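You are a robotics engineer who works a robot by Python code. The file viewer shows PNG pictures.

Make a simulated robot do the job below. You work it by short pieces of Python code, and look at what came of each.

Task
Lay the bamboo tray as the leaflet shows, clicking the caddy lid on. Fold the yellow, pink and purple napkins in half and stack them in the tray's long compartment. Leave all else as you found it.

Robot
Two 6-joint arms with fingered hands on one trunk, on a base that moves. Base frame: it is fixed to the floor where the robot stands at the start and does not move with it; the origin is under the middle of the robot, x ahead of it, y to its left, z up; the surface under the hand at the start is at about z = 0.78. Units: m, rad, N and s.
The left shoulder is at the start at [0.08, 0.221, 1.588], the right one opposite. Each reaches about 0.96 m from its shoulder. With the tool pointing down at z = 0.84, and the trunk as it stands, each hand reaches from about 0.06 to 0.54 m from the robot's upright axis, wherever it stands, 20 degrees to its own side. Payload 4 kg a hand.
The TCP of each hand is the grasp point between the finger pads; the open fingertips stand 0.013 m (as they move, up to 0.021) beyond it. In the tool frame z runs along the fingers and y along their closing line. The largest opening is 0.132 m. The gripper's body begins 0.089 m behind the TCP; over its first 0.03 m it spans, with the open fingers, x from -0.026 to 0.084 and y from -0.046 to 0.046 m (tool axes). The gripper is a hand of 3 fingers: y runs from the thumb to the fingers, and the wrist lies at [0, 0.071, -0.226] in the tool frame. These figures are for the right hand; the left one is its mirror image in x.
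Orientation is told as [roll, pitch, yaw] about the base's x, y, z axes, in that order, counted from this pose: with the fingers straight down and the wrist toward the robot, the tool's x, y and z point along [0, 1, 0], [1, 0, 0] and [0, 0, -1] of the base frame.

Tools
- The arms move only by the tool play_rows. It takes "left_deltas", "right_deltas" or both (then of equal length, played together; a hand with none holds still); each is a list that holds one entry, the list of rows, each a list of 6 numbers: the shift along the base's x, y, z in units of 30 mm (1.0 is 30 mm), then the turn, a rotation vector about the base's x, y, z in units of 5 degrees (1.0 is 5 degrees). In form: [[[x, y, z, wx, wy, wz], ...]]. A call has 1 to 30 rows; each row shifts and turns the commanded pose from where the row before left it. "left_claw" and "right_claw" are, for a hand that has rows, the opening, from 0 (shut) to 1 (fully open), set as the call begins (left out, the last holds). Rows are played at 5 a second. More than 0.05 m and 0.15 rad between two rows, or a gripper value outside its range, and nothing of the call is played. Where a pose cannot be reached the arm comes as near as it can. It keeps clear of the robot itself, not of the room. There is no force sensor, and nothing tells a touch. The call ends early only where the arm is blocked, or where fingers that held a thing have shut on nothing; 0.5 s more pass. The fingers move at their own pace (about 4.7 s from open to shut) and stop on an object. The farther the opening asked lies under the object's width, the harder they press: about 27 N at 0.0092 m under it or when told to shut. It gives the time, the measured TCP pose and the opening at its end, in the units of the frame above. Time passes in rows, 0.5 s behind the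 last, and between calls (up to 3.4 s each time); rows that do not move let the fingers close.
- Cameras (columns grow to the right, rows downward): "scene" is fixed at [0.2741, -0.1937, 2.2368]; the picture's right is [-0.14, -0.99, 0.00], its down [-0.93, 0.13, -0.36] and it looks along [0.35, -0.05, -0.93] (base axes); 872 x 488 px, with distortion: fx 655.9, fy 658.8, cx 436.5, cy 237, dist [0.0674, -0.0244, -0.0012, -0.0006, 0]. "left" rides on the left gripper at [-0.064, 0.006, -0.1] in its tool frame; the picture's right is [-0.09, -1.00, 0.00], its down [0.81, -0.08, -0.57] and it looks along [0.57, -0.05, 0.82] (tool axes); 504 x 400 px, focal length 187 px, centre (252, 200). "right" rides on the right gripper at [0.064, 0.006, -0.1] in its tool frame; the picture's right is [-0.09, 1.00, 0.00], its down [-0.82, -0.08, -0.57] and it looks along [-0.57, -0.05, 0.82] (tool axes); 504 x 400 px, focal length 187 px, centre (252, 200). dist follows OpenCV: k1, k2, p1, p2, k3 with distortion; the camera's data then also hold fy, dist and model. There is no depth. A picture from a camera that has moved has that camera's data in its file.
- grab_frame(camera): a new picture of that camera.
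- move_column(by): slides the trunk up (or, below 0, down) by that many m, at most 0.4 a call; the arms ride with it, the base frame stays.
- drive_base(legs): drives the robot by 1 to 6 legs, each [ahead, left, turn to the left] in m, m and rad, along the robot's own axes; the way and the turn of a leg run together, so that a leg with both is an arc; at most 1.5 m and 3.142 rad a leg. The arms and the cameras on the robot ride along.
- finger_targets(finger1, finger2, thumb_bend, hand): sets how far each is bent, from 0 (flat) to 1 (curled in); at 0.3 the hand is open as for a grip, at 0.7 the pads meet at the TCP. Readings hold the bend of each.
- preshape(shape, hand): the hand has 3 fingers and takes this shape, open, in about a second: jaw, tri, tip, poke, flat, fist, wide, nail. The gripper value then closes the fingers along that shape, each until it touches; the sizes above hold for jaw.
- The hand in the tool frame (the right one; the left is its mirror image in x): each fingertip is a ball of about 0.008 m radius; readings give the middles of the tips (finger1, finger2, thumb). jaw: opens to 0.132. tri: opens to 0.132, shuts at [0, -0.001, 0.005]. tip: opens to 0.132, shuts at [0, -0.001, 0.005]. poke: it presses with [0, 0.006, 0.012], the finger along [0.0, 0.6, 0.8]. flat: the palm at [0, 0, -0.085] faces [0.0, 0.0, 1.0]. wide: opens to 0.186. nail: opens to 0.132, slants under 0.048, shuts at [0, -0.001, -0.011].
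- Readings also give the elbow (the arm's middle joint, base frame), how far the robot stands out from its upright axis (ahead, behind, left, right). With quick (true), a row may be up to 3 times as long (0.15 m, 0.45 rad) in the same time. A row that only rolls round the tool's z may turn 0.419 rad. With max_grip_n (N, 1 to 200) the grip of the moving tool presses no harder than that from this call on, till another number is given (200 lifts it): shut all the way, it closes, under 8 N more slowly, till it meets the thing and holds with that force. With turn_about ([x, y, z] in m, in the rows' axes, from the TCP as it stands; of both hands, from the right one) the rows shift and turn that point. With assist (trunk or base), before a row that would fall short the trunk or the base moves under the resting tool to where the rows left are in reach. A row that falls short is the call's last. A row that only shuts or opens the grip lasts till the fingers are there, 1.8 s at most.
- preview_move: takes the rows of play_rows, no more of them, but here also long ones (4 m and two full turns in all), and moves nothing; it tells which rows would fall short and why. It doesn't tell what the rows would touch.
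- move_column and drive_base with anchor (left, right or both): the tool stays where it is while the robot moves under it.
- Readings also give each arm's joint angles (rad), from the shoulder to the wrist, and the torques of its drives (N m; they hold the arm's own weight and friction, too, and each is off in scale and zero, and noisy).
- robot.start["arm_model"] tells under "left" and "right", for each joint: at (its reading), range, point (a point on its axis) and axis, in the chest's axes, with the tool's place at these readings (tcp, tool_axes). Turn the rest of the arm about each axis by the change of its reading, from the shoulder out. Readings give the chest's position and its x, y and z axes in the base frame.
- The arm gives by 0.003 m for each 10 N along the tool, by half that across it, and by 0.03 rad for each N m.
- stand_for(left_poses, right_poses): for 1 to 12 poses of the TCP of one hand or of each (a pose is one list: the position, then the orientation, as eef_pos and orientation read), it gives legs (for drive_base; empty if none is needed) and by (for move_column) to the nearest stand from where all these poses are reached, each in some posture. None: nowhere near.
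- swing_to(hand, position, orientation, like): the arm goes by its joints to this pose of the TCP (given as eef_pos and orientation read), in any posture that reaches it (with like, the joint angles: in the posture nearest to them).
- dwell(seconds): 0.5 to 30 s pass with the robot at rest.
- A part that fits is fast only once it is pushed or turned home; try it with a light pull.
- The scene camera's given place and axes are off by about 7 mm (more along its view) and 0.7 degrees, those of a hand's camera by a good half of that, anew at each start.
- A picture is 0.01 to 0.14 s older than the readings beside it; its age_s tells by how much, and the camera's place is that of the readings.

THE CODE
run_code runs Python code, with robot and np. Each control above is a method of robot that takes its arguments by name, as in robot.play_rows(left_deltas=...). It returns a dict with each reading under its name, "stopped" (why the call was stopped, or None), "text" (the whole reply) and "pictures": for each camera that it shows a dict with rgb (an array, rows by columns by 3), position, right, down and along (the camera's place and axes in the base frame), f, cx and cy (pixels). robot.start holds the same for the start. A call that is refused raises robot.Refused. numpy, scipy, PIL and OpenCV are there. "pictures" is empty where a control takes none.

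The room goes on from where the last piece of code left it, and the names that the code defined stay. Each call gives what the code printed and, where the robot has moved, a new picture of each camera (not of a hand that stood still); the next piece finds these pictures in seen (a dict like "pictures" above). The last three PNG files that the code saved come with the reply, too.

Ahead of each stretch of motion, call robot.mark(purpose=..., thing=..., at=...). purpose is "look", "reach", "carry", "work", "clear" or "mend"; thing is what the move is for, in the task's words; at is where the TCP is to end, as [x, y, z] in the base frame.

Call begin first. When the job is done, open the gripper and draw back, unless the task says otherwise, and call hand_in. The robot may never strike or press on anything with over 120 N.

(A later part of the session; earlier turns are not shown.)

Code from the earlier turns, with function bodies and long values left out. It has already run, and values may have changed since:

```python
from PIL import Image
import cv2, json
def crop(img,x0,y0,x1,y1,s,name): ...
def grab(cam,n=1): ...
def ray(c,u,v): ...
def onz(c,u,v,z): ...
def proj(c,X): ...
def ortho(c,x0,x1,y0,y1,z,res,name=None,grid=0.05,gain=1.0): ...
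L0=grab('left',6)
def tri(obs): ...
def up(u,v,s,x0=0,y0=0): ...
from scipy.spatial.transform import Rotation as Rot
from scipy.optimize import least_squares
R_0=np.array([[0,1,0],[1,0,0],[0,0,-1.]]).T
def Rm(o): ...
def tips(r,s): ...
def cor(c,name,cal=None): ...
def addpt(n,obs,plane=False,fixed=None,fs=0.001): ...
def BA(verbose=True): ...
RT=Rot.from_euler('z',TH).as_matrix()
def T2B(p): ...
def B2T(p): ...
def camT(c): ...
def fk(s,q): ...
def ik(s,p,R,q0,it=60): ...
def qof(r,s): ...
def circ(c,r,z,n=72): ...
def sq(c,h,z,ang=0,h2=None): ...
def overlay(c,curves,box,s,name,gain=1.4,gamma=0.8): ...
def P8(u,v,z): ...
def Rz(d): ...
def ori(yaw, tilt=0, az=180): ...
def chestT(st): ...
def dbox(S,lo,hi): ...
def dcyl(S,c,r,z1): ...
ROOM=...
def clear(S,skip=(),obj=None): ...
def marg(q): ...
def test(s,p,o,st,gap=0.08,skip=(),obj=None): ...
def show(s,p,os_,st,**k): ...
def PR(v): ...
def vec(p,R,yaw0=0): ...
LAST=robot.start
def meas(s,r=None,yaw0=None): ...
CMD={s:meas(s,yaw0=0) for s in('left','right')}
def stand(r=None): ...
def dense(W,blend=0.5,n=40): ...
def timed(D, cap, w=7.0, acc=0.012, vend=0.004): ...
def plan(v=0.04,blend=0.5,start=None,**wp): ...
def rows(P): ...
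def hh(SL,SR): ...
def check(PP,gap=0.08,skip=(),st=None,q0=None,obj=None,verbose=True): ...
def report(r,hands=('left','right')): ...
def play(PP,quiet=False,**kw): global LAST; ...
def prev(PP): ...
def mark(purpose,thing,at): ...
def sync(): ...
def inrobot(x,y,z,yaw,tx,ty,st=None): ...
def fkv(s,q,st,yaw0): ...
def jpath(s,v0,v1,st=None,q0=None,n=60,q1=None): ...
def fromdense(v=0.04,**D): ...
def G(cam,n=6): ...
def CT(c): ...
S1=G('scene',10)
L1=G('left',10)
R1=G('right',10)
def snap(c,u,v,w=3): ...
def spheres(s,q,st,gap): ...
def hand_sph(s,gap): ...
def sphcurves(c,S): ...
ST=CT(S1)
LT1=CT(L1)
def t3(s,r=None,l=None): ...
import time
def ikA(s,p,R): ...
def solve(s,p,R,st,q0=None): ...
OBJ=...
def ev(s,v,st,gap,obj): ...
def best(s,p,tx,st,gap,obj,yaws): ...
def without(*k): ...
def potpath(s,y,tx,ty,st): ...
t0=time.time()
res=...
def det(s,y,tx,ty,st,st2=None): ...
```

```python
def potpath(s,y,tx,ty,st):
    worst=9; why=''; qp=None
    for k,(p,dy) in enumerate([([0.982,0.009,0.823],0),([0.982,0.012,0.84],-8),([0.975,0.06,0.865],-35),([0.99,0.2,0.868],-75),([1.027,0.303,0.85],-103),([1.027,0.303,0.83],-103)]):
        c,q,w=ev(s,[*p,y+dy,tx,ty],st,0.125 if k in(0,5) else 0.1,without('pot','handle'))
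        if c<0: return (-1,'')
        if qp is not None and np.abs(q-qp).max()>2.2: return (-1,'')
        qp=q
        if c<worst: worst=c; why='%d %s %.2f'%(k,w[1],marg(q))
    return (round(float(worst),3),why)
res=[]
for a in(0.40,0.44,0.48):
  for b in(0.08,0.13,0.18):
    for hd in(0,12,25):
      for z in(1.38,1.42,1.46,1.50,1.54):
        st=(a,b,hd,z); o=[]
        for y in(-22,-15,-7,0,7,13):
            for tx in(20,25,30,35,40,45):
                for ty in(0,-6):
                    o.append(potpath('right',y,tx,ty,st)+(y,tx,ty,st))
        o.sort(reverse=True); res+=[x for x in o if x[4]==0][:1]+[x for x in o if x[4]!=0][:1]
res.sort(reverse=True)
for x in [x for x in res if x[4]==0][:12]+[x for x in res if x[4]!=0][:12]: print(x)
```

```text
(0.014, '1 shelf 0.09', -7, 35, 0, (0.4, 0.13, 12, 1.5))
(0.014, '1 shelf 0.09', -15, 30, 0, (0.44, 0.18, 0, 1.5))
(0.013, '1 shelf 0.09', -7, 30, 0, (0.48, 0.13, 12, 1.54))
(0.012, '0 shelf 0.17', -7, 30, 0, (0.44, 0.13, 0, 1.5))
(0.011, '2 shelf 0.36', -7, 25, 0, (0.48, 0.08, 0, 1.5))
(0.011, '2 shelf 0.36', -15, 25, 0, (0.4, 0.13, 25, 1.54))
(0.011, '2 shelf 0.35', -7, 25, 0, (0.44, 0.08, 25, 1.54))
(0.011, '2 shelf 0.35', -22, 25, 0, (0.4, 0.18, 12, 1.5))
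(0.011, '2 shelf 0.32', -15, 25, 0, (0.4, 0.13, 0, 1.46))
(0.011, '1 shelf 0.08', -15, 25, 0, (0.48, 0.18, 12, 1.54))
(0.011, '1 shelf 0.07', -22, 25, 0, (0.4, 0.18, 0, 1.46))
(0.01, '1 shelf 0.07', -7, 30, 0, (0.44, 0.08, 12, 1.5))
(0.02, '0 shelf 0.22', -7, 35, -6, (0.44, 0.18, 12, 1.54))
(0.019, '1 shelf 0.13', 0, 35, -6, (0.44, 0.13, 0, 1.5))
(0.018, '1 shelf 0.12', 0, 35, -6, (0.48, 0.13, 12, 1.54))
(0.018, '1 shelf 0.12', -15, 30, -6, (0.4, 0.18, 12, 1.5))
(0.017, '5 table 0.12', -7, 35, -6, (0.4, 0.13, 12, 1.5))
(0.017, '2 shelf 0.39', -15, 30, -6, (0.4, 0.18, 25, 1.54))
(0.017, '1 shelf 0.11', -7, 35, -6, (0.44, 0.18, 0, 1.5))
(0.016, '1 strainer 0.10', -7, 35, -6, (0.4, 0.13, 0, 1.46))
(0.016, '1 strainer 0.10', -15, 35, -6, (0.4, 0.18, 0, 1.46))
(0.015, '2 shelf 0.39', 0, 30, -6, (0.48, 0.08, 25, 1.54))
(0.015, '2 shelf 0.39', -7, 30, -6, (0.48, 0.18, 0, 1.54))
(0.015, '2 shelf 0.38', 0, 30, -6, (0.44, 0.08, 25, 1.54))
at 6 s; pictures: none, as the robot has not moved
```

```python
def stages(s,y,tx,ty,st,L):
    worst=9; why=''; qp=None
    for k,(p,dy) in enumerate(L):
        c,q,w=ev(s,[*p,y+dy,tx,ty],st,0.12,without('pot','handle'))
        if c<0: return (-1,'')
        if qp is not None and np.abs(q-qp).max()>2.2: return (-1,'')
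        qp=q
        if c<worst: worst=c; why='%d %s %.2f'%(k,w[1],marg(q))
    return (round(float(worst),3),why)
LA=[([0.982,0.009,0.823],0),([0.982,0.012,0.84],-8),([0.972,0.05,0.865],-45),([0.975,0.12,0.868],-65)]
LB=[([0.975,0.12,0.868],-65),([0.99,0.2,0.868],-80),([1.027,0.303,0.85],-103),([1.027,0.303,0.83],-103)]
res=[]
for a in(0.40,0.44):
  for b in(0.08,0.13):
    for hd in(-10,0,10):
        for y in(-22,-15,-7,0,7,13):
            for tx in(25,30,35,40,45):
                A=max(stages('right',y,tx,0,(a,b,hd,z),LA)+(z,) for z in(1.46,1.50,1.54,1.588))
                B=max(stages('right',y,tx,0,(a,b,hd,z),LB)+(z,) for z in(1.34,1.38,1.42))
                res.append((min(A[0],B[0]),y,tx,(a,b,hd),A,B))
res.sort(reverse=True)
for x in res[:14]: print(x)
```

```text
(0.027, -15, 30, (0.4, 0.08, 10), (0.027, '2 shelf 0.61', 1.5), (0.031, '3 table 0.21', 1.34))
(0.025, -15, 40, (0.44, 0.13, 0), (0.025, '1 strainer 0.17', 1.5), (0.027, '3 table 0.18', 1.34))
(0.025, -15, 30, (0.44, 0.08, 0), (0.027, '2 shelf 0.64', 1.5), (0.025, '3 table 0.17', 1.34))
(0.024, -15, 35, (0.4, 0.08, 10), (0.03, '1 shelf 0.20', 1.5), (0.024, '3 table 0.16', 1.34))
(0.024, -15, 30, (0.44, 0.08, -10), (0.024, '1 shelf 0.16', 1.46), (0.027, '3 table 0.18', 1.34))
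(0.023, -15, 40, (0.4, 0.13, 10), (0.023, '1 strainer 0.16', 1.5), (0.033, '3 table 0.22', 1.34))
(0.023, -15, 35, (0.44, 0.13, 0), (0.023, '1 shelf 0.16', 1.5), (0.035, '3 table 0.23', 1.34))
(0.022, -15, 35, (0.4, 0.08, 0), (0.025, '1 shelf 0.16', 1.46), (0.022, '3 table 0.14', 1.34))
(0.022, -15, 30, (0.4, 0.08, 0), (0.022, '1 shelf 0.15', 1.46), (0.031, '3 table 0.21', 1.34))
(0.021, -15, 35, (0.4, 0.13, 10), (0.021, '1 shelf 0.14', 1.5), (0.041, '3 table 0.27', 1.34))
(0.021, -15, 30, (0.44, 0.13, 0), (0.021, '1 shelf 0.14', 1.5), (0.041, '3 table 0.27', 1.34))
(0.02, -15, 45, (0.4, 0.13, 0), (0.02, '1 strainer 0.13', 1.46), (0.021, '3 table 0.14', 1.34))
(0.02, -15, 30, (0.4, 0.13, 10), (0.02, '1 shelf 0.13', 1.5), (0.046, '3 table 0.31', 1.34))
(0.019, -7, 35, (0.44, 0.08, -10), (0.019, '0 shelf 0.22', 1.46), (0.057, '3 table 0.38', 1.34))
at 6 s; pictures: none, as the robot has not moved
```

```python
def pose6(v):
    p,R=PR(v); return [float(x) for x in np.r_[T2B(p),Rot.from_matrix(RT@R@R_0.T).as_euler('xyz')]]
r=robot.stand_for(left_poses=[pose6([1.028,0.187,0.88,90,0,0]),pose6([1.08,0.5,0.83,-90,0,0]),pose6([0.845,-0.251,0.81,90,0,0])],right_poses=[pose6([1.027,0.303,0.83,-116,33,0]),pose6([1.085,-0.2,0.83,-135,20,0])]); print(r['text'] if r else r)
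print('legs',onz(ST,250,380,0),onz(ST,257,384,0),onz(ST,497,414,0),onz(ST,506,415,0))
def leg_to(g,st=None):
    st=stand() if st is None else st
    t=np.radians(g[2]-st[2]); d=(Rz(st[2]).T@[g[0]-st[0],g[1]-st[1],0])[:2]
    V=np.eye(2) if abs(t)<1e-5 else np.array([[np.sin(t),-(1-np.cos(t))],[1-np.cos(t),np.sin(t)]])/t
    return [float(x) for x in np.r_[np.linalg.solve(V,d),t]]
G1=(0.43,0.11,0)
print(leg_to(G1))
s0=stand()
for t in np.linspace(0,1,5):
    st=(G1[0]*t,G1[1]*t,s0[2]*(1-t),1.5)
    print(t,[clear(spheres(s,qof(LAST,s),st,0.132)) for s in('left','right')])
```

```text
legs: [[0.525, 0.0, 0.0]]
by: -0.4
legs [0.5441 0.5761 0.    ] [0.5339 0.55   0.    ] [ 0.5333 -0.2572  0.    ] [ 0.5338 -0.2869  0.    ]
[0.4414375323817589, 0.053644962305725574, -0.2585634000431664]
0.0 [(np.float64(0.16685872112482747), 'rail'), (np.float64(0.2727886992670265), 'table')]
0.25 [(np.float64(0.1337796261757859), 'rail'), (np.float64(0.2555083174468814), 'table')]
0.5 [(np.float64(0.10119540064977353), 'rail'), (np.float64(0.22959977102290652), 'strainer')]
0.75 [(np.float64(0.0702817479929119), 'rail'), (np.float64(0.17470730367527168), 'shelf')]
1.0 [(np.float64(0.04262470987705695), 'rail'), (np.float64(0.08036211448376919), 'shelf')]
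at 6 s; pictures: scene
```

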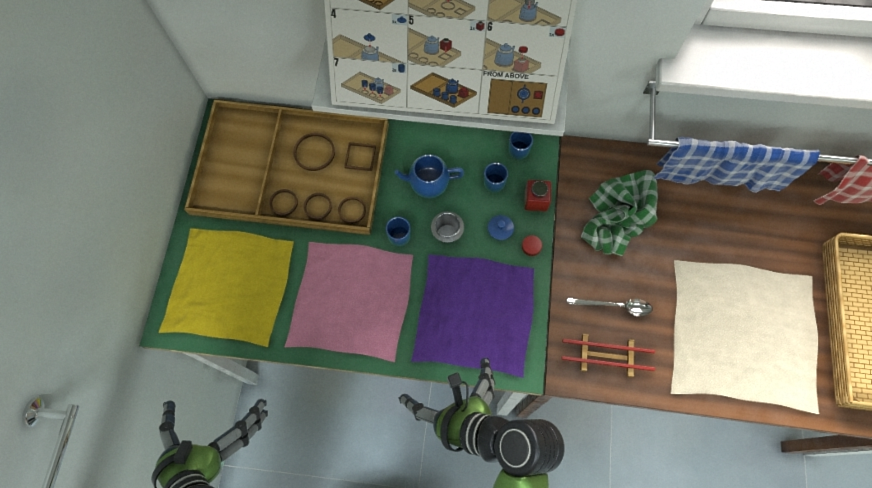

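```python
mark('reach','teapot',[0.85,-0.10,1.02])
LAST=robot.move_column(by=-0.088); sync(); report(LAST)
LAST=robot.drive_base(legs=[leg_to(G1)]); sync(); report(LAST)
```

```text
left T [  0.3738   0.2741   1.0522 -85.5905  50.019    0.1958] d [0. 0. 0. 0. 0. 0.] gap 0.132 q [-0.49 -0.51  2.32 -0.96 -1.33 -0.92]
right T [  0.4612  -0.0955   1.0222 -63.0681  38.1016  -0.1235] d [0. 0. 0. 0. 0. 0.] gap 0.132 q [ 0.38 -0.37  2.24  0.93 -1.71  0.95]
t 7.2 stopped None stand [ 0.     0.    14.815  1.5  ]
left T [   0.8604    0.2785    1.0514 -100.2314   49.9045    0.1305] d [0. 0. 0. 0. 0. 0.] gap 0.132 q [-0.49 -0.51  2.32 -0.96 -1.33 -0.92]
right T [  0.8507  -0.1012   1.0215 -77.8504  38.1016  -0.1235] d [0. 0. 0. 0. 0. 0.] gap 0.132 q [ 0.38 -0.38  2.24  0.93 -1.71  0.95]
t 10.5 stopped None stand [ 0.43   0.109 -0.025  1.5  ]
at 11 s; pictures: scene, right, left
```

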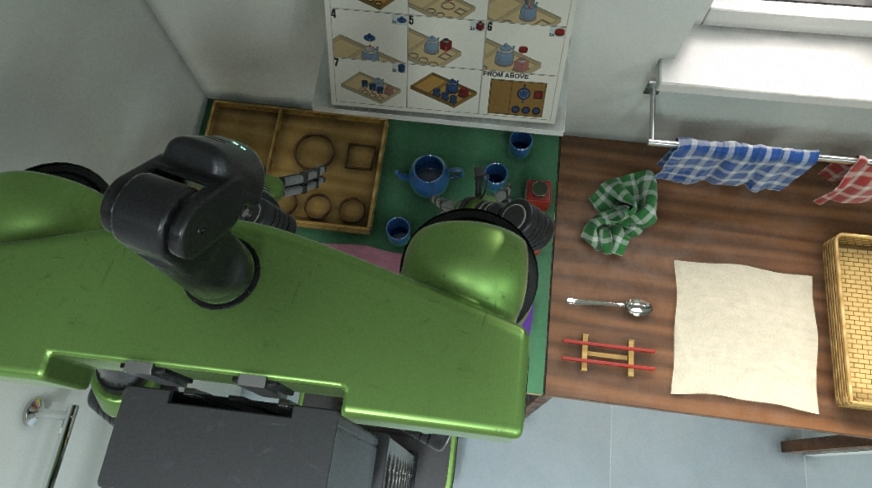

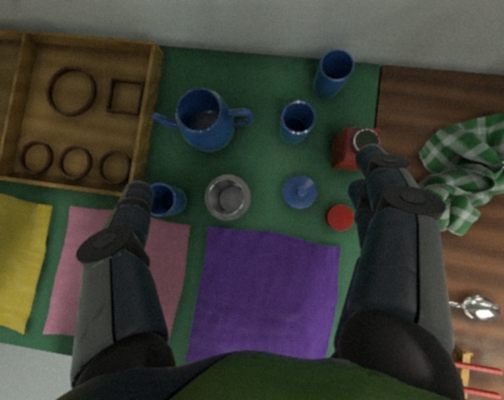

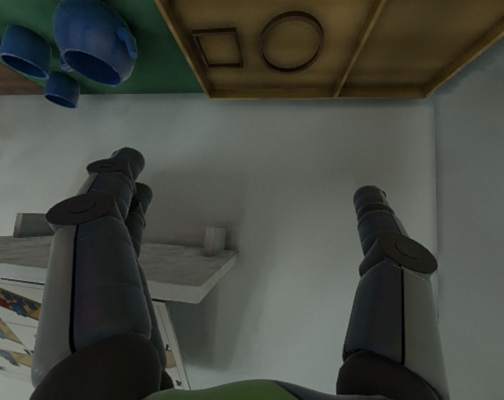

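```python
R2=G('right',8);L2=G('left',8)
RT2=CT(R2);LT2=CT(L2)
ZT=0.782; ZF=0.789
def model():
    C=[]
    C+=[circ(M['pot'],0.0365,0.853),circ(M['pot'],0.049,0.812)]
    for k in('cupA','cupB','cupC'): C+=[circ(M[k],0.0285,0.835)]
    C+=[circ(M['strainer'],0.0385,0.833),circ(M['strainer'],0.027,0.843),circ(M['lid'],0.031,0.787),circ(M['lid'],0.009,0.809),circ(M['cap'],0.023,0.794)]
    C+=[sq(M['caddy'],0.0275,0.838,M['cadang']),circ(M['caddy'],0.019,0.851)]
    C+=[circ(M['ringP'],0.048,0.794),sq(M['ringS'],0.033,0.794)]+[circ(M[k],0.032,0.794) for k in('r1','r2','r3')]
    return C
M=dict(pot=[0.982,0.009],cupA=[0.834,0.062],cupB=[0.997,-0.15],cupC=[1.085,-0.2],strainer=[0.851,-0.05],lid=[0.882,-0.175],cap=[0.845,-0.251],caddy=[0.963,-0.254],cadang=3,ringP=[1.02,0.3],ringS=[1.02,0.186],r1=[0.877,0.349],r2=[0.877,0.267],r3=[0.877,0.185])
overlay(RT2,model(),(130,30,400,250),5,'a.png',2.0,0.8)
overlay(RT2,model(),(0,20,180,210),6,'b.png',2.0,0.8)
overlay(LT2,model(),(0,0,504,330),3,'c.png',2.0,0.8)
```

```text
at 11 s; pictures: a.png, b.png, c.png
```

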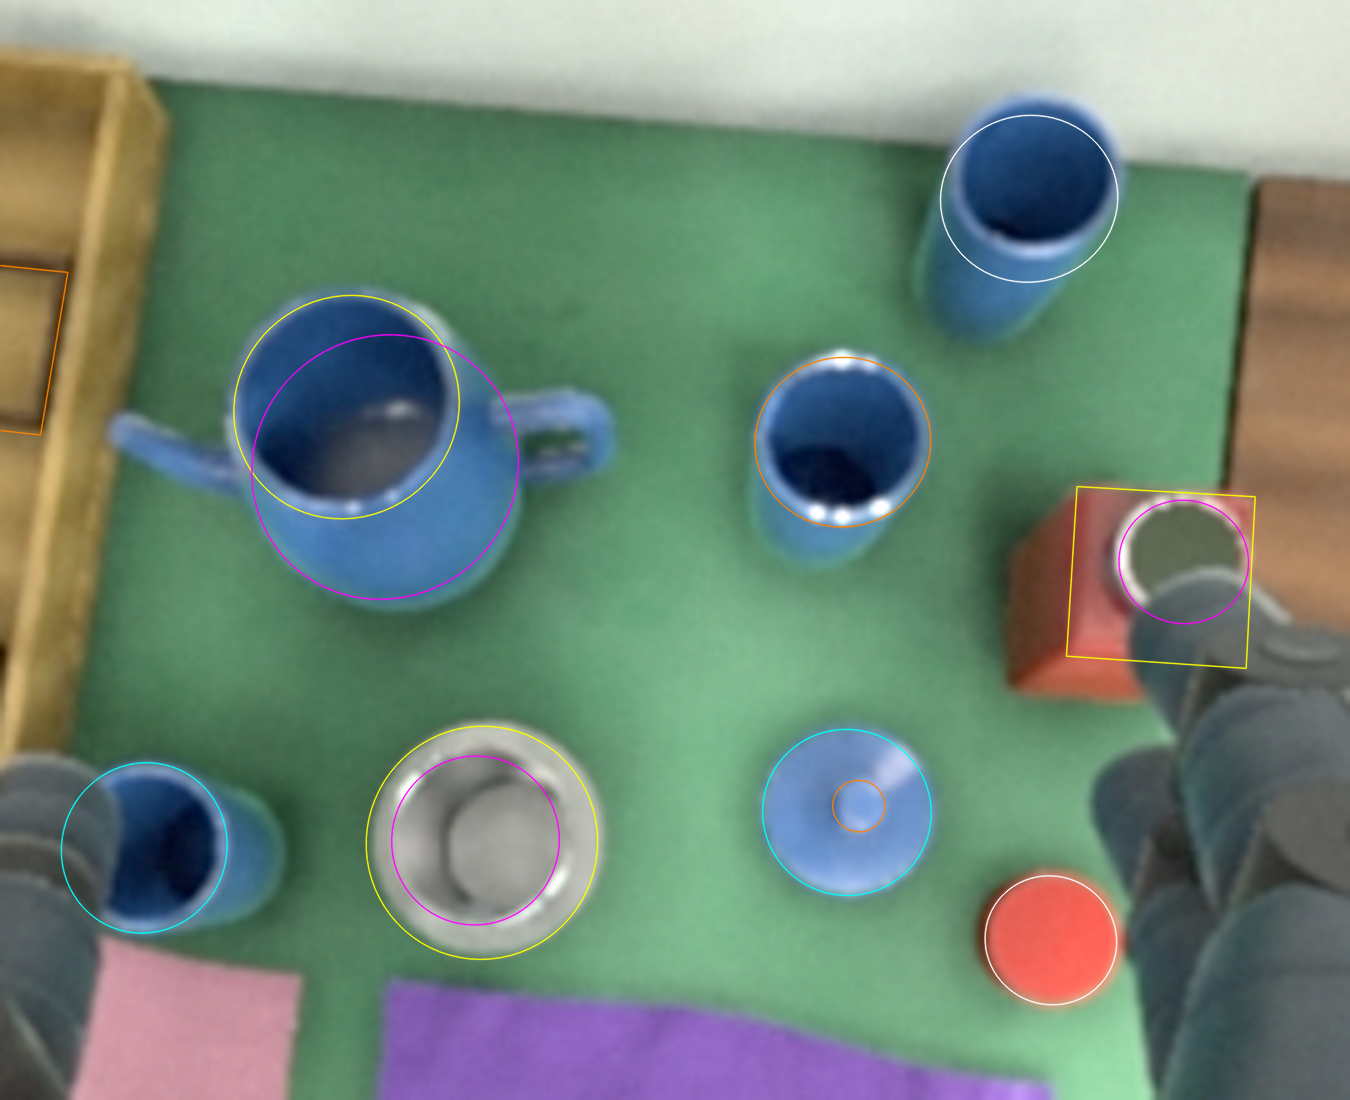

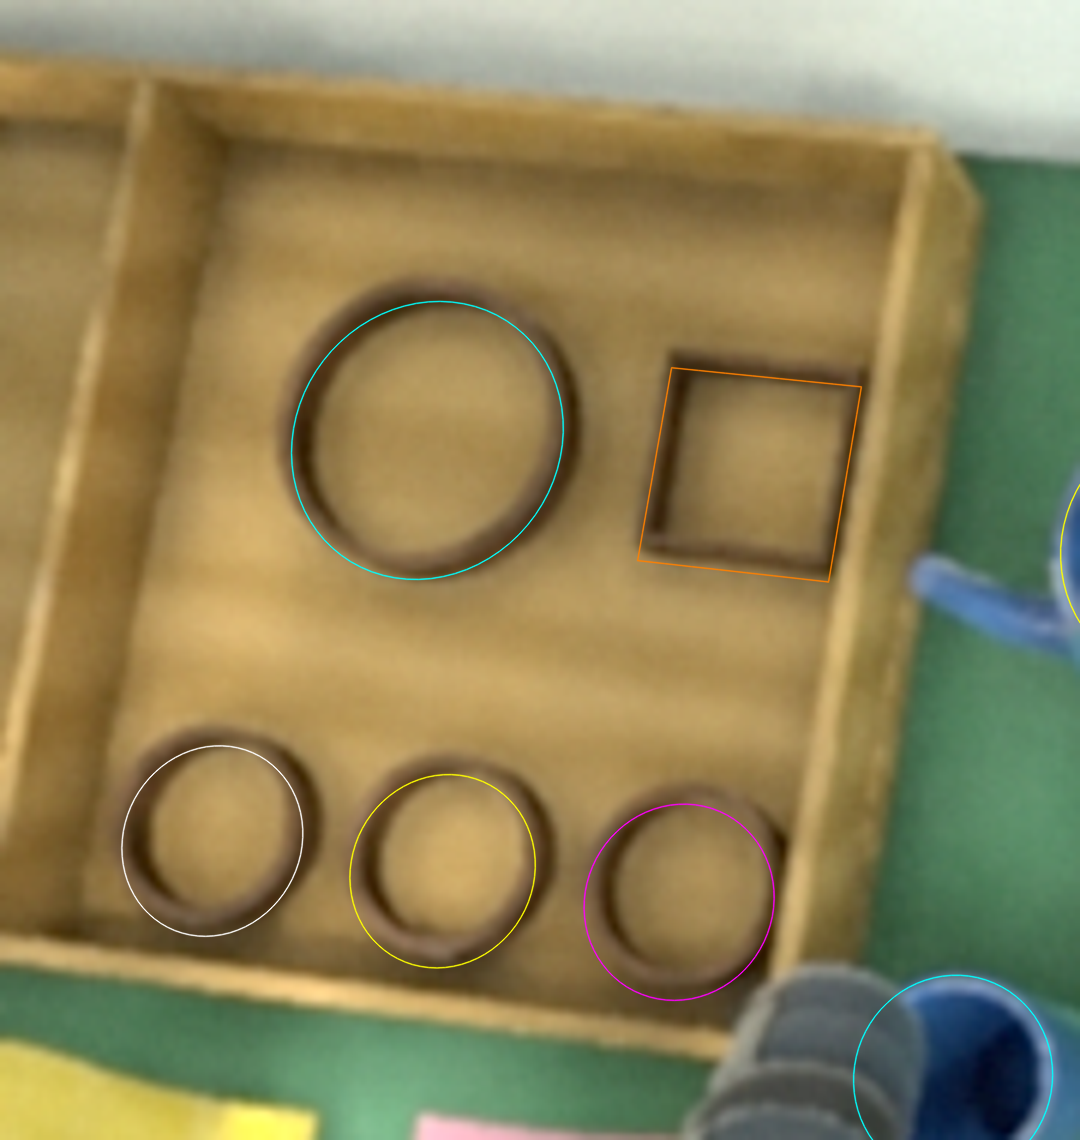

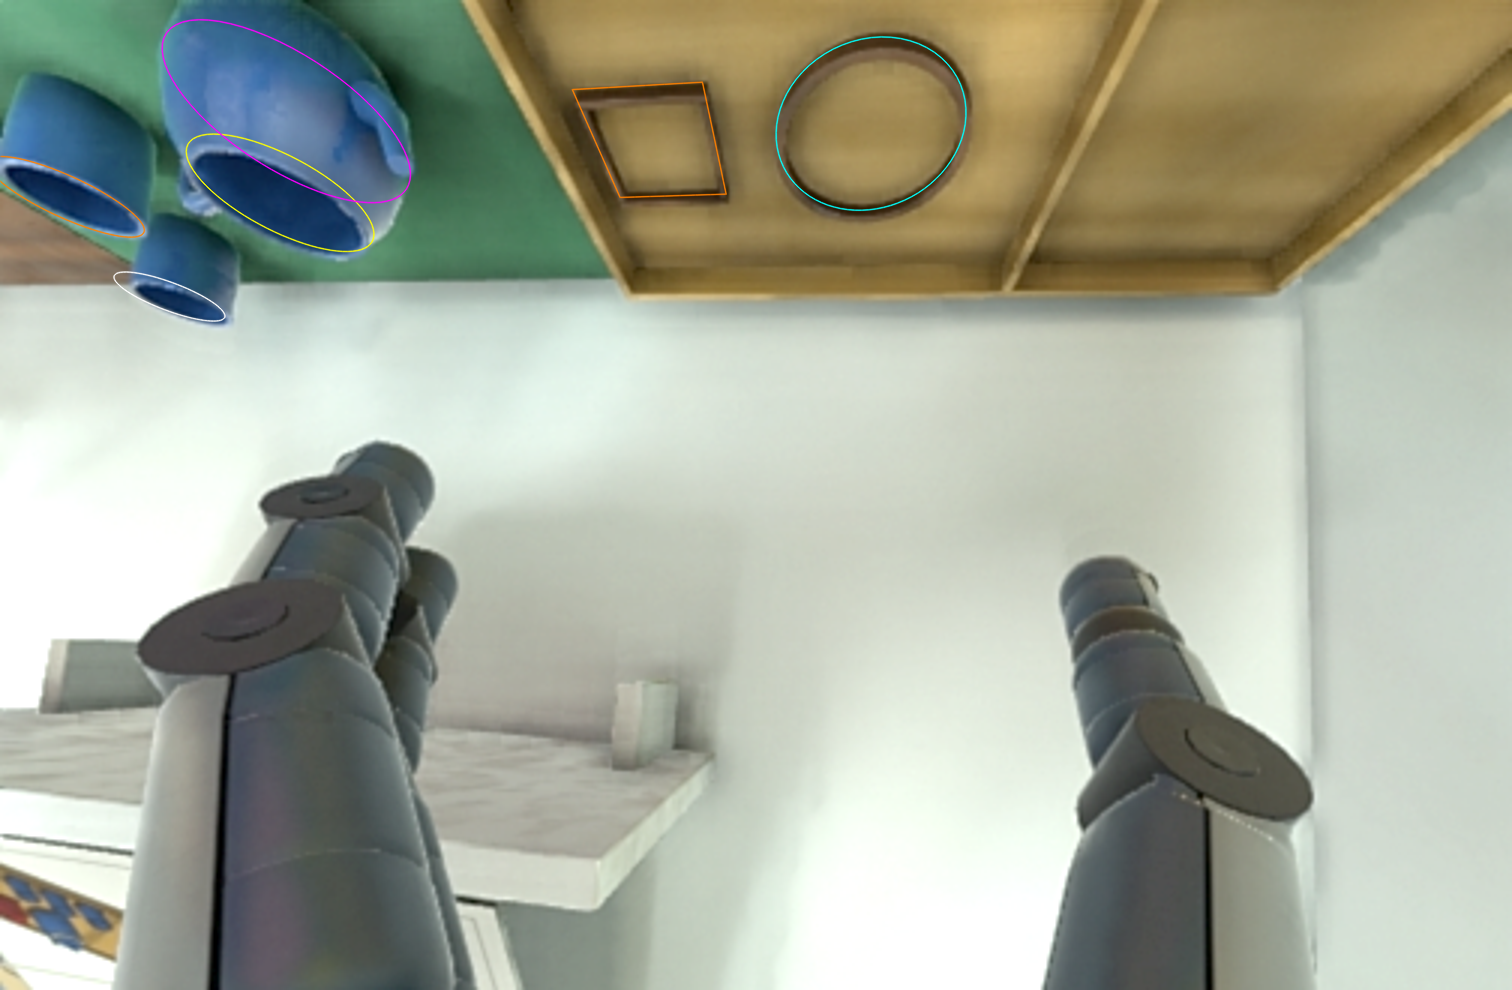

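```python
from scipy.ndimage import map_coordinates, gaussian_filter
def samp(c,uv):
    if 'g' not in c: c['g']=np.stack([gaussian_filter(c['rgb'][...,i].astype(float),0.4) for i in range(3)],-1)
    return np.stack([map_coordinates(c['g'][...,i],[uv[...,1],uv[...,0]],order=1,mode='nearest') for i in range(3)],-1)
def edges(craw,par,kind,rng=2.5,n=48,arc=None):
    c=CT(craw); t=np.linspace(0,2*np.pi,n,endpoint=False)
    if arc is not None: t=np.radians(np.linspace(arc[0],arc[1],n))
    f=lambda t,r:np.stack([par[0]+r*np.cos(t),par[1]+r*np.sin(t),np.full(len(t),par[2])],1)
    uv=proj(c,f(t,par[3])); tg=proj(c,f(t+1e-3,par[3]))-uv; nr=np.c_[tg[:,1],-tg[:,0]]; nr/=np.linalg.norm(nr,axis=1)[:,None]
    nr*=np.sign(((proj(c,f(t,par[3]*1.05))-uv)*nr).sum(1))[:,None]
    s=np.arange(-rng,rng+0.01,0.1); V=samp(craw,uv[:,None]+s[None,:,None]*nr[:,None]); out=[]
    H,W=craw['rgb'].shape[:2]
    for i in range(n):
        if not(3<uv[i,0]<W-4 and 3<uv[i,1]<H-4): continue
        v=V[i]
        if kind=='band':
            g=v[:,1]; bg=np.linspace(g[0],g[-1],len(g)); d=np.maximum(bg-g,0)/bg
            if d.max()<0.2 or abs(g[0]-g[-1])>0.35*max(g[0],g[-1]): continue
            w=np.clip(d,0.25*d.max(),0.6*d.max())-0.25*d.max(); o=(w*s).sum()/w.sum()
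        else:
            sig={'up':v.sum(1),'down':-v.sum(1),'blue':v[:,1]-v[:,2],'red':v[:,1]-v[:,0]}[kind]
            d=np.gradient(gaussian_filter(sig,4)); k=d.argmax()
            if k<3 or k>len(s)-4 or d[k]<0.3: continue
            o=s[k]
        out.append(uv[i]+o*nr[i])
    return np.array(out)
def cres(c,par,uv):
    if 'dist' in c:
        K=np.array([[c['f'],0,c['cx']],[0,c['fy'],c['cy']],[0,0,1]]); xy=cv2.undistortPoints(uv[:,None].astype(float),K,np.array(c['dist']))[:,0]
    else: xy=(uv-[c['cx'],c['cy']])/c['f']
    def rad(xy):
        d=c['along']+xy[:,:1]*c['right']+xy[:,1:]*c['down']; X=c['position']+d*((par[2]-c['position'][2])/d[:,2:]); return np.hypot(X[:,0]-par[0],X[:,1]-par[1])-par[3]
    r0=rad(xy); e=0.2/c['f']; g=np.hypot(rad(xy+[e,0])-r0,rad(xy+[0,e])-r0)/0.2
    return r0/g
CI=dict(ringP=[1.024,0.299,0.792,0.047],r1=[0.881,0.348,0.792,0.031],r2=[0.881,0.266,0.792,0.031],r3=[0.881,0.184,0.792,0.031],lid=[0.882,-0.175,0.786,0.031],cap=[0.845,-0.251,0.791,0.0235],cupB=[0.997,-0.15,0.836,0.025],cupC=[1.096,-0.2,0.836,0.025],cupA=[0.834,0.062,0.836,0.025],pot=[0.983,0.009,0.855,0.033])
KIND=dict(ringP='band',r1='band',r2='band',r3='band',lid='blue',cap='red',cupA='up',cupB='up',cupC='up',pot='up')
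VIEWS=dict(ringP=[S1,R2,L2,L1],r1=[S1,R2,L0],r2=[S1,R2,L0],r3=[S1,R2,L0],lid=[S1,R1,R2],cap=[S1,R2],cupA=[S1,R1,R2],cupB=[S1,R2,L2],cupC=[S1,R2,L2],pot=[S1,R2,L2])
def fitc(par,kind,cams,rng=None,zprior=None,arc=None,it=3):
    par=np.array(par,float)
    for _ in range(it):
        E=[(CT(c),edges(c,par,kind,rng or (4 if kind=='band' else 2.5),arc=arc)) for c in cams]; E=[e for e in E if len(e[1])>5]
        f=lambda p:np.concatenate([cres(c,p,uv) for c,uv in E]+([[(p[2]-zprior[0])/zprior[1]]] if zprior else []))
        s=least_squares(f,par,x_scale=0.001,loss='cauchy',f_scale=0.5); par=s.x
    return par,[(len(uv),round(float(np.median(np.abs(cres(c,par,uv)))),2)) for c,uv in E]
for k in CI:
    CI[k],e=fitc(CI[k],KIND[k],VIEWS[k]); print(k,CI[k],e)
    print('      per view',[fitc(CI[k],KIND[k],[c],zprior=(CI[k][2],1e-5),it=1)[0][[0,1,3]].round(4) for c in VIEWS[k]])
```

```text
ringP [1.0237 0.3004 0.7916 0.0477] [(48, 0.19), (48, 0.18), (44, 0.25), (48, 0.22)]
      per view [array([1.0233, 0.2999, 0.0475]), array([1.0243, 0.3004, 0.0475]), array([1.0234, 0.3011, 0.048 ]), array([1.0258, 0.2997, 0.0473])]
r1 [0.8813 0.3474 0.7932 0.0306] [(44, 0.25), (38, 0.12), (36, 0.18)]
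      per view [array([0.8799, 0.3474, 0.031 ]), array([0.8819, 0.3472, 0.0304]), array([0.8819, 0.3478, 0.0305])]
r2 [0.8819 0.2649 0.7925 0.0303] [(44, 0.24), (38, 0.13), (41, 0.2)]
      per view [array([0.8808, 0.2645, 0.0305]), array([0.8826, 0.2648, 0.0302]), array([0.8821, 0.2652, 0.0303])]
r3 [0.8829 0.1833 0.791  0.0299] [(34, 0.38), (36, 0.26), (27, 0.21)]
      per view [array([0.8811, 0.1817, 0.0309]), array([0.8838, 0.1838, 0.0295]), array([0.8832, 0.1838, 0.0297])]
lid [ 0.8827 -0.1752  0.7861  0.0315] [(48, 0.2), (48, 0.19), (48, 0.22)]
      per view [array([ 0.8822, -0.1749,  0.0312]), array([ 0.8828, -0.1745,  0.0318]), array([ 0.883 , -0.1758,  0.0316])]
cap [ 0.8453 -0.2519  0.792   0.0237] [(48, 0.39), (48, 0.19)]
      per view [array([ 0.8439, -0.2509,  0.024 ]), array([ 0.8456, -0.2522,  0.0237])]
cupB [ 0.9984 -0.15    0.8347  0.0241] [(48, 0.3), (48, 0.1), (43, 0.2)]
      per view [array([ 0.9975, -0.1495,  0.0242]), array([ 0.9986, -0.1502,  0.0241]), array([ 0.9987, -0.1498,  0.0241])]
cupC [ 1.093  -0.2011  0.8357  0.0242] [(48, 0.2), (48, 0.15), (48, 0.1)]
      per view [array([ 1.0919, -0.2008,  0.0241]), array([ 1.0932, -0.2013,  0.0242]), array([ 1.0928, -0.2008,  0.024 ])]
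cupA [0.8338 0.0617 0.834  0.024 ] [(48, 0.2), (48, 0.2), (42, 0.2)]
      per view [array([0.8331, 0.0614, 0.0243]), array([0.834 , 0.0622, 0.0236]), array([0.834 , 0.0617, 0.0242])]
pot [0.9812 0.008  0.8582 0.0326] [(48, 0.31), (48, 0.2), (48, 0.19)]
      per view [array([0.98  , 0.0084, 0.0325]), array([0.9813, 0.0077, 0.0326]), array([0.9815, 0.0079, 0.0325])]
at 11 s; pictures: none, as the robot has not moved
```

```python
A=[ortho(c,0.97,1.08,0.12,0.24,0.7917,0.0002,grid=0.01,gain=g) for c,g in((ST,1.5),(RT2,2.2))]
Image.fromarray(np.hstack(A)).save('a.png')
pc=CI['pot'][:2]
prof=[(0.782,0.040),(0.792,0.046),(0.805,0.049),(0.82,0.049),(0.835,0.046),(0.85,0.04),(0.858,0.036)]
overlay(LT1,[circ(pc,r,z) for z,r in prof],(135,98,195,143),16,'b.png')
overlay(RT2,[circ(pc,r,z) for z,r in prof],(145,80,265,160),10,'c.png',2.0)
print('spout',tri([(ST,*up(133,378,8,380,125)),(RT2,*up(124,430,5,130,30)),(LT1,*up(552,392,3))]))
print('handle',tri([(ST,*up(650,360,8,380,125)),(RT2,*up(590,412,5,130,30)),(LT1,*up(1000,648,9,35,55))]))
for n,o in dict(divB=[(ST,*up(665,146,6,170,85)),(RT2,*up(146,80,6,0,20)),(LT2,*up(1010,290,3))],BR=[(RT2,*up(935,132,6,0,20)),(LT2,*up(627,300,3))],BRin=[(RT2,*up(897,208,6,0,20)),(LT2,*up(640,268,3))],divfloor=[(RT2,*up(226,143,6,0,20)),(LT2,*up(1005,262,3))],shB=[(LT1,*up(852,210,10,130,190)),(ST,*up(183,885,8,290,0)),(LT2,*up(597,858,3))]).items(): print(n,tri(o))
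for uv in[(616,684),(640,683),(677,683)]: d=ray(LT2,*up(*uv,3)); print([LT2['position']+d*(a-LT2['position'][0])/d[0] for a in(1.148,1.07)])
print([onz(LT2,*up(*uv,3),1.139) for uv in[(612,769),(638,769),(673,749),(713,755),(597,858)]])
```

```text
spout (array([0.9661, 0.0812, 0.8498]), [array([ 0.7, -0.1]), array([0.4, 1. ]), array([0.5, 0.4])])
handle (array([ 0.9945, -0.0669,  0.8404]), [array([ 0.1, -0.2]), array([-0.2,  0.3]), array([-0.1, -0. ])])
divB (array([1.1213, 0.4012, 0.8098]), [array([-0.8, -0.4]), array([0.2, 0.5]), array([-1. , -0.1])])
BR (array([1.129 , 0.1316, 0.8093]), [array([-0.2, -0.4]), array([-0.1, -0.3])])
BRin (array([1.1105, 0.1472, 0.7986]), [array([0.1, 0.2]), array([0.1, 0.1])])
divfloor (array([1.1199, 0.3989, 0.7901]), [array([-0.4, -0.4]), array([-0. , -0.4])])
shB (array([0.9395, 0.2208, 1.1388]), [array([ 0.1, -0. ]), array([ 0. , -0.1]), array([-0.2,  0.2])])
[array([1.148 , 0.144 , 1.0951]), array([1.07  , 0.1732, 1.0893])]
[array([1.148 , 0.1621, 1.093 ]), array([1.07  , 0.1877, 1.0876])]
[array([1.148 , 0.1896, 1.0909]), array([1.07  , 0.2098, 1.0859])]
[array([1.0738, 0.1742, 1.139 ]), array([1.0805, 0.1878, 1.139 ]), array([1.1556, 0.1887, 1.139 ]), array([1.1471, 0.2201, 1.139 ]), array([0.9404, 0.2207, 1.139 ])]
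at 11 s; pictures: a.png, b.png, c.png
```

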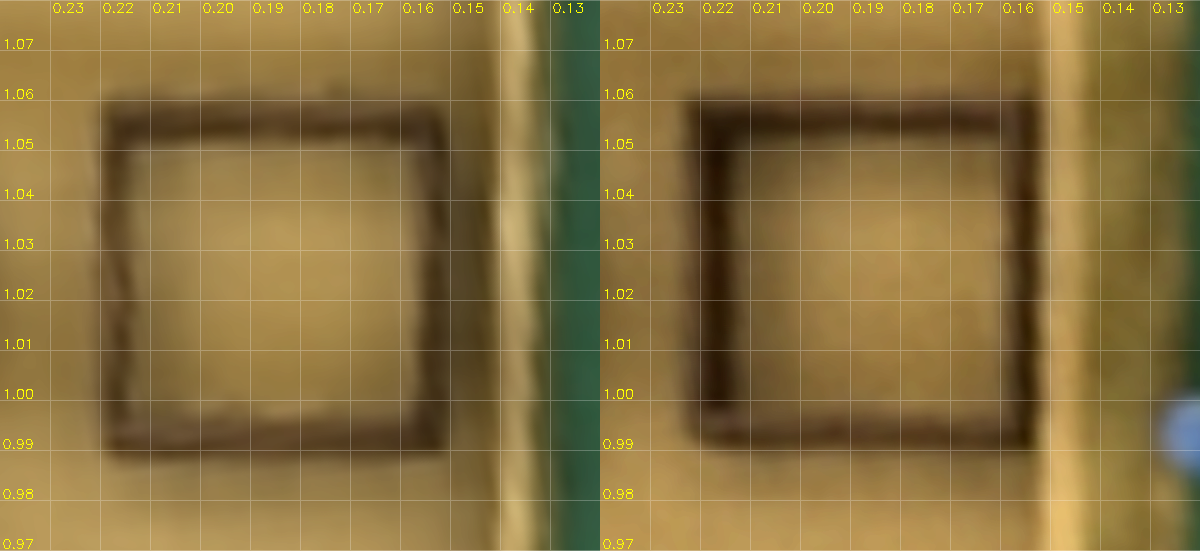

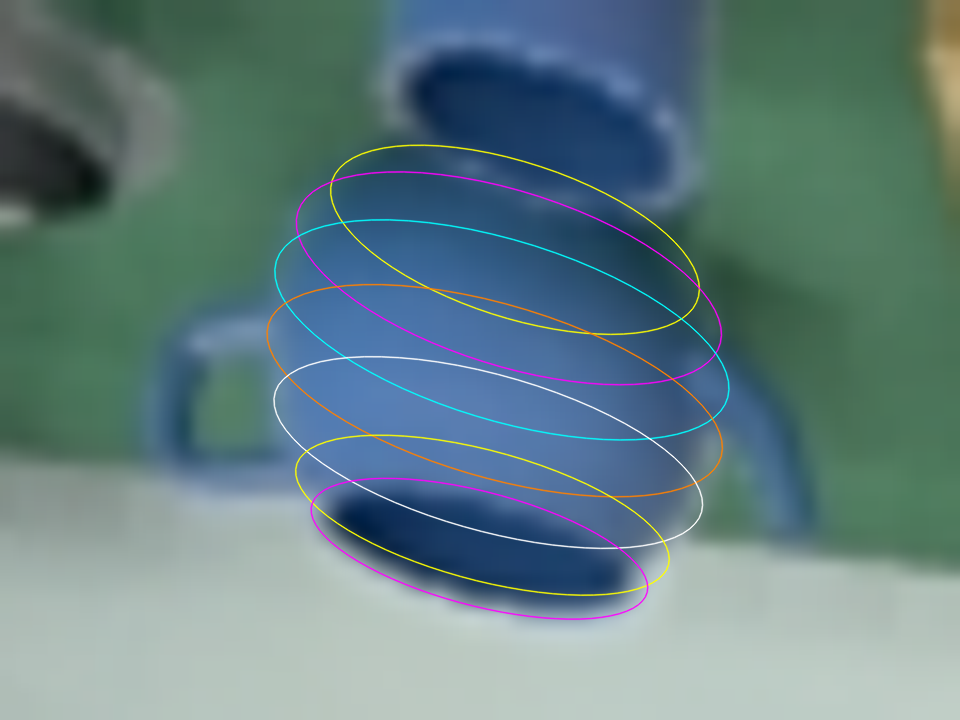

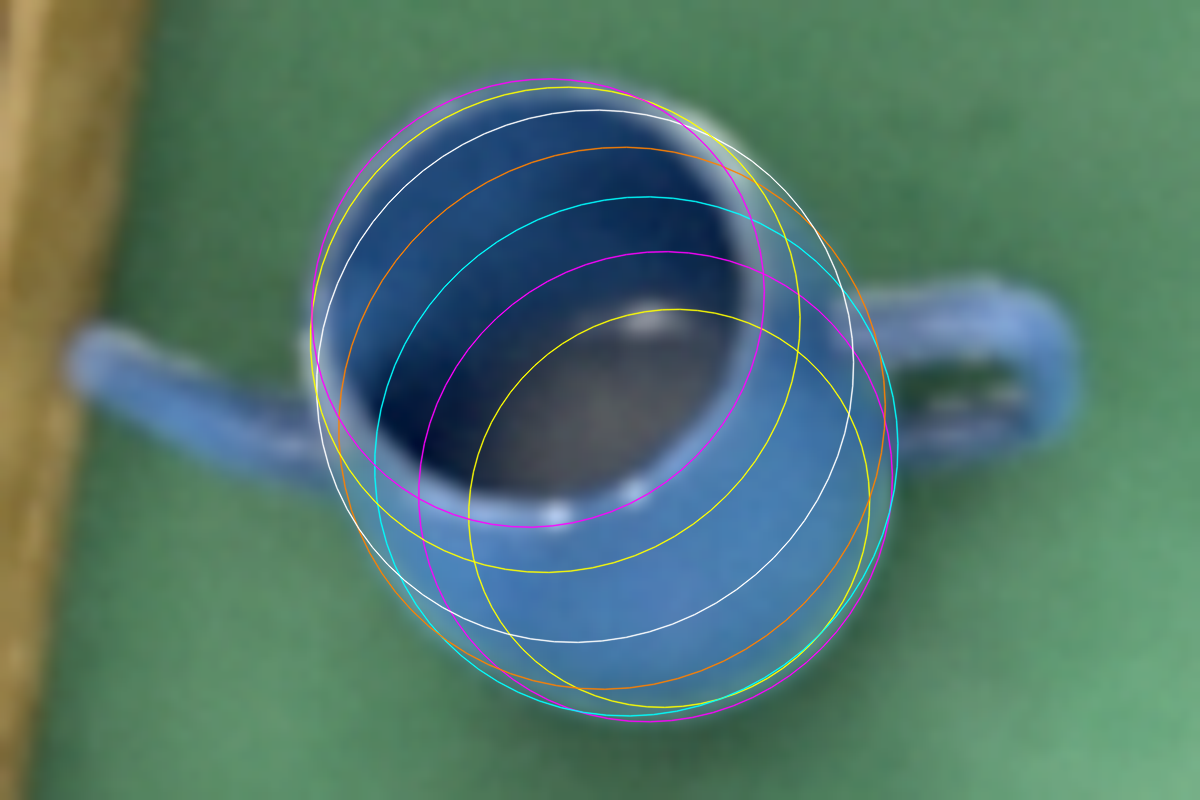

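```python
for k in list(ROOM):
    if k.startswith('br'): del ROOM[k]
ROOM['brL']=([1.068,0.17,1.085],[1.2,0.192,1.14]); ROOM['brR']=([1.068,-0.237,1.085],[1.2,-0.21,1.14])
def potobj(c,z0,az):
    d=np.array([np.cos(np.radians(az)),np.sin(np.radians(az))]); c=np.array(c[:2])
    return {'pot':(c,0.049,z0+0.05),'pot2':(c,0.044,z0+0.064),'pot3':(c,0.037,z0+0.077),'handle':(c-0.058*d,0.008,z0+0.064),'handle2':(c-0.073*d,0.008,z0+0.064),'spout':(c+0.058*d,0.009,z0+0.055),'spout2':(c+0.074*d,0.007,z0+0.072)}
POT=('pot','pot2','pot3','handle','handle2','spout','spout2')
OBJ.update(potobj(CI['pot'],ZT,101))
for k in('cupA','cupB','cupC'): OBJ[k]=(CI[k][:2],0.029,0.836)
def tipz(gap): return 0.005+0.008*(1-((gap-0.066)/0.066)**2)
def hand_sph(s,gap):
    m=1 if s=='right' else -1; S=[]
    tip=np.array([gap/2+0.0085,tipz(gap)]); base=np.array([0.027,-0.087])
    f=np.clip(gap/0.132,0,1); mid=np.array([0.032+0.026*f,-0.04-0.008*f]); dis=np.array([tip[0]+0.011-0.016*f,tip[1]-0.02])
    pl=[(tip,0.008),(dis,0.010),((dis+mid)/2,0.010),(mid,0.011),((mid+base)/2,0.012)]
    for x,sg in[(0.012,1),(-0.012,1),(0,-1)]:
        for p,r in pl: S.append([x,sg*p[0],p[1],r])
    S+=[[0,0.018,-0.108,0.027],[0,-0.018,-0.108,0.027],[0,0,-0.135,0.038],[0,0.025,-0.17,0.036],[0,0.045,-0.195,0.036],[m*0.072,0.006,-0.11,0.017],[m*0.045,0.01,-0.125,0.015],[-m*0.042,0.025,-0.165,0.013]]
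    return np.array(S)
def grasp(c,yaw,tx,ty,dz):
    v=np.array([*c,yaw,tx,ty],float); v[:3]-=PR(v)[1][:,2]*dz; return v
def score(s,W,st,gap,obj,blend=0.5,n=6,skipend=0,jw=0.15):
    D,_=dense(W,blend,n); worst=9; why=None; qp=None
    for i,v in enumerate(D):
        q,e=solve(s,*PR(v),st)
        if e>0: return -e,('ik',i)
        if qp is not None and np.abs(q-qp).max()>1.5: return -1,('jump',i)
        qp=q; c=clear(spheres(s,q,st,gap),obj=obj); x=min(c[0],marg(q)*jw)
        if x<worst: worst=x; why=(c[1] if x==c[0] else 'joint',i,len(D))
    return worst,why
st=stand()
for y,tx in[(-13,33),(-15,35),(-17,33),(-15,38)]:
    g=grasp([*CI['pot'][:2],0.817],y,tx,0,0.010); print(y,tx,ev('right',g,st,0.132,without(*POT)),ev('right',g,st,0.132,OBJ)[2])
gP=grasp([*CI['pot'][:2],0.817],-16,34,0,0.010)
rng=np.random.default_rng(0)
def opt(s,W,free,sig,st,gap,obj,iters=250,cap=0.03,**k):
    W=[np.array(w,float) for w in W]
    def f(W):
        x,why=score(s,W,st,gap,obj,**k); L=sum(np.hypot(np.linalg.norm((b-a)[:3]),np.linalg.norm((b-a)[3:])*0.002) for a,b in zip(W[:-1],W[1:])); return min(x,cap)-0.03*L,x,why
    b=f(W)
    for it in range(iters):
        W2=[w.copy() for w in W]
        for i in free: W2[i]+=rng.normal(size=6)*sig*(1 if it<iters/2 else 0.4)*(rng.random(6)<0.5)
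        x=f(W2)
        if x[0]>b[0]: b=x;W=W2
    print(b); return W
W=opt('right',[CMD['right'],[0.93,-0.07,0.90,-45,36,0],gP+[-0.008,-0.04,0.035,-6,0,0],gP],[1,2],np.array([.01,.01,.01,5,3,3]),st,0.132,OBJ)
for w in W: print(w.round(3))
print(score('right',W,st,0.132,without(*POT)))
```

```text
-13 33 (np.float64(0.02440407241473258), array([ 0.0425,  0.5205,  0.6137,  0.5741, -1.8059, -0.0934]), (np.float64(0.02440407241473258), 'shelf')) (np.float64(0.012667314159067805), 'pot')
-15 35 (np.float64(0.0313600436940343), array([ 0.0586,  0.5006,  0.6325,  0.6126, -1.7981, -0.0957]), (np.float64(0.031807186726931246), 'shelf')) (np.float64(0.012679642455897333), 'pot')
-17 33 (np.float64(0.030510076994870614), array([ 0.0482,  0.4684,  0.7029,  0.6166, -1.8037, -0.0221]), (np.float64(0.03456451533150963), 'strainer')) (np.float64(0.01265668753789227), 'pot')
-15 38 (np.float64(0.029838567127449204), array([ 0.0778,  0.5167,  0.5793,  0.6369, -1.783 , -0.157 ]), (np.float64(0.029838567127449204), 'strainer')) (np.float64(0.012722651435245072), 'pot')
(np.float64(0.004058738578676946), np.float64(0.012667197017540955), ('pot', 25, 26))
[  0.851  -0.101   1.021 -77.85   38.102  -0.123]
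[  0.932  -0.041   0.907 -43.513  39.779  -0.21 ]
[  0.969  -0.012   0.853 -23.608  37.849  -1.16 ]
[  0.98    0.003   0.825 -16.     34.      0.   ]
(np.float64(0.01773977444672259), ('joint', 16, 26))
at 11 s; pictures: none, as the robot has not moved
```

```python
def resamp(D,n=120):
    d=np.diff(D,axis=0); s=np.r_[0,np.cumsum(np.maximum(np.linalg.norm(d[:,:3],axis=1),np.linalg.norm(d[:,3:],axis=1)*0.04/7)+1e-9)]
    t=np.linspace(0,s[-1],n); return np.stack([np.interp(t,s,D[:,j]) for j in range(6)],1)
def pad(PP,delay={}):
    N=max(len(P)+delay.get(s,0) for s,P in PP.items())
    return {s:np.vstack([np.repeat(P[:1],delay.get(s,0),0),P,np.repeat(P[-1:],N-len(P)-delay.get(s,0),0)]) for s,P in PP.items()}
def timedR(D,cap=0.04,w=7.5,acc=0.012,vend=0.004):
    # as timed(), with true rotation angles
    Rs=Rot.from_matrix([PR(v)[1] for v in D]); da=np.degrees((Rs[1:]*Rs[:-1].inv()).magnitude())
    ds=np.maximum(np.linalg.norm(np.diff(D[:,:3],axis=0),axis=1),da*0.04/w)+1e-9
    v=np.full(len(D),cap,float) if np.isscalar(cap) else np.array(cap,float); v[0]=min(v[0],vend); v[-1]=min(v[-1],vend)
    for i in range(1,len(v)): v[i]=min(v[i],np.sqrt(v[i-1]**2+2*acc*ds[i-1]))
    for i in range(len(v)-2,-1,-1): v[i]=min(v[i],np.sqrt(v[i+1]**2+2*acc*ds[i]))
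    t=np.r_[0,np.cumsum(ds/((v[1:]+v[:-1])/2))]; N=max(1,int(np.ceil(t[-1])))
    tt=np.linspace(0,t[-1],N+1); return np.stack([np.interp(tt,t,D[:,j]) for j in range(6)],1)
def path(s,W,v=0.04,blend=0.5,start=None):
    D,seg=dense([CMD[s] if start is None else start]+list(W),blend); return timedR(D,v if np.isscalar(v) else np.array(v)[seg])
def allclear(s,P,gap,obj=None,st=None):
    st=stand() if st is None else st; out={}; mm=9
    for v in P:
        q,e=solve(s,*PR(v),st); S=spheres(s,q,st,gap); mm=min(mm,marg(q) if e<1 else -1)
        for k,b in ROOM.items(): out[k]=min(out.get(k,9),dbox(S,*b).min())
        for k,b in (OBJ if obj is None else obj).items(): out[k]=min(out.get(k,9),dcyl(S,np.array(b[0]),b[1],b[2]).min())
        out['top']=min(out.get('top',9),dbox(S,[0.51,-2,0.7],[1.2,0.6,ZT]).min())
        for k,b in TRAY.items(): out['tray']=min(out.get('tray',9),dbox(S,*b).min())
    print(s,'rows',len(P)-1,'jmarg %.2f'%mm,{k:round(float(x),3) for k,x in sorted(out.items(),key=lambda t:t[1]) if x<0.05})
TRAY={'f':([0.828,0.131,0],[0.837,0.575,0.81]),'b':([1.12,0.131,0],[1.13,0.575,0.81]),'r':([0.828,0.131,0],[1.13,0.14,0.81]),'l':([0.828,0.566,0],[1.13,0.575,0.81]),'d':([0.828,0.398,0],[1.13,0.404,0.81]),'fl':([0.828,0.131,0],[1.13,0.575,0.789])}
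PRt=path('right',W[1:],v=[0.04,0.025,0.012]); allclear('right',PRt,0.132)
parkL=np.array([0.82,0.42,1.08,120,-35,0])
PL=timedR(jpath('left',CMD['left'],parkL,n=120)); allclear('left',PL,0.132); print(PL[::3].round(2))
PP=pad({'left':PL,'right':PRt}); check(PP,gap=0.132); 
```

```text
right rows 16 jmarg 0.12 {'pot': 0.013, 'handle2': 0.014, 'pot2': 0.014, 'handle': 0.017, 'pot3': 0.017, 'shelf': 0.02, 'top': 0.024, 'strainer': 0.032, 'cupA': 0.043}
left e 0.0000 [-0.49 -0.51  2.31 -0.95 -1.34 -0.92] [ 0.48 -0.48  2.5   0.68 -1.43  1.5 ]
left rows 31 jmarg 0.06 {'shelf': 0.04, 'rail': 0.044}
[[   0.86    0.28    1.05 -100.23   49.9     0.13]
 [   0.87    0.28    1.06  -89.2    52.84  -11.39]
 [   0.88    0.3     1.07  -67.32   52.09  -32.88]
 [   0.89    0.32    1.08  -43.14   42.84  -52.5 ]
 [   0.89    0.34    1.09  -17.1    25.9   -66.6 ]
 [   0.89    0.37    1.09    9.88    4.44  -71.88]
 [   0.88    0.4     1.09   36.5   -16.64  -67.16]
 [   0.86    0.42    1.09   61.55  -32.67  -54.08]
 [   0.85    0.43    1.08   84.26  -40.96  -36.02]
 [   0.83    0.43    1.08  104.38  -41.04  -16.44]
 [   0.82    0.42    1.08  118.58  -35.8    -1.51]]
left rows 31 err 0.0001 marg 0.06 dq 0.09 clear 0.040 ('shelf', 7) q [ 0.48 -0.48  2.5   0.68 -1.43  1.5 ]
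right rows 31 err 0.0001 marg 0.12 dq 0.15 clear 0.013 ('pot', 16) q [ 0.05  0.48  0.67  0.62 -1.8  -0.06]
hand-hand 0.215
at 11 s; pictures: none, as the robot has not moved
```

```python
parkL=np.array([0.85,0.455,1.07,112,-28,0])
st2=(st[0],st[1],st[2],1.37)
qL,_=solve('left',*PR(parkL),st); print(qL, clear(spheres('left',qL,st2,0.08)))
pP=grasp([*CI['ringP'][:2],0.824],-16-101,34,0,0.010)
for v in [pP,pP+[0,0,0.03,0,0,0]]:
    q,e=solve('right',*PR(v),st2); print(q,e,hh(spheres('left',qL,st2,0.08),spheres('right',q,st2,0.12)))
PL=timedR(jpath('left',CMD['left'],parkL,n=120),w=8.2); allclear('left',PL,0.132)
PRt=path('right',W[1:],v=[0.03,0.018,0.008])
PP=pad({'left':PL,'right':PRt}); check(PP,gap=0.132); prev(PP)
```

```text
[ 0.6049 -0.2311  2.3421  0.7969 -1.74    1.465 ] (np.float64(0.05910114030712067), 'leftwall')
[-0.8397  0.4769  1.1023 -0.3682 -0.7587  2.8187] 0 0.046731978070244054
[-0.8397  0.4715  1.1984 -0.3378 -0.8437  2.7751] 0 0.05456637072027454
left e 0.0000 [-0.49 -0.51  2.31 -0.95 -1.34 -0.92] [ 0.6  -0.23  2.34  0.8  -1.74  1.46]
left rows 28 jmarg 0.22 {'shelf': 0.043, 'rail': 0.044}
left rows 28 err 0.0001 marg 0.22 dq 0.11 clear 0.043 ('shelf', 6) q [ 0.61 -0.23  2.34  0.8  -1.74  1.46]
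right rows 28 err 0.0002 marg 0.12 dq 0.12 clear 0.013 ('pot', 20) q [ 0.05  0.48  0.67  0.62 -1.8  -0.06]
hand-hand 0.215
every row is in reach
left fingertips at the last pose, as now bent (base frame): [[0.94, 0.3, 1.071], [0.919, 0.297, 1.06], [0.948, 0.15, 1.067]]
right fingertips at the last pose, as now bent (base frame): [[1.018, -0.273, 0.828], [1.008, -0.29, 0.815], [0.884, -0.206, 0.822]]
at 11 s; pictures: scene
```

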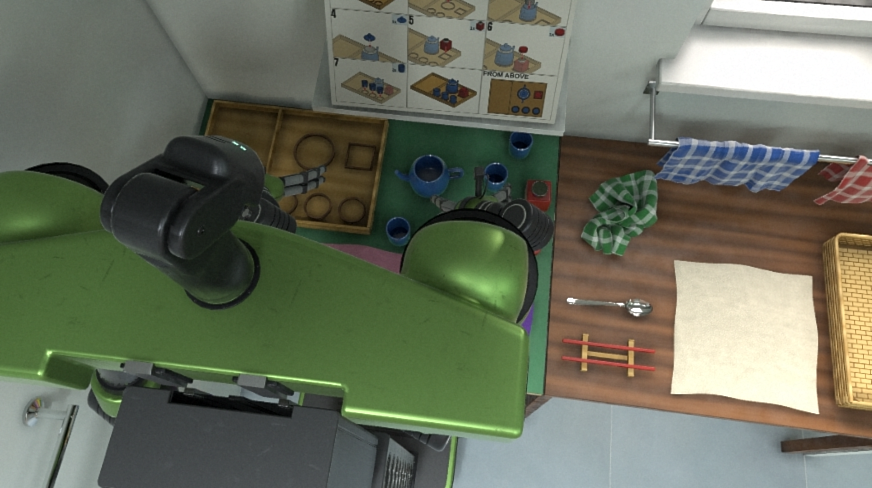

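```python
mark('reach','teapot',gP)
r=play(PP,left_claw=0.6,right_claw=1.0)
print(r['left_fingertips'])
```

```text
left T [  0.8492   0.4553   1.0699 111.9457 -27.7884  -0.1788] d [-0.0008  0.0003 -0.0001 -0.0543  0.2116 -0.1788] gap 0.0792 q [ 0.61 -0.23  2.35  0.8  -1.75  1.46]
right T [  0.9799   0.0021   0.8256 -16.1251  33.9764  -0.    ] d [ 0.0003 -0.0004  0.0003 -0.1251 -0.0236 -0.    ] gap 0.132 q [ 0.05  0.48  0.69  0.62 -1.8  -0.05]
t 17.2 stopped None stand [ 0.43   0.109 -0.025  1.5  ]
[[-0.0113, 0.0466, 0.0048], [0.012, 0.0474, 0.005], [-0.0002, -0.0478, 0.0043]]
at 17 s; pictures: scene, right, left
```

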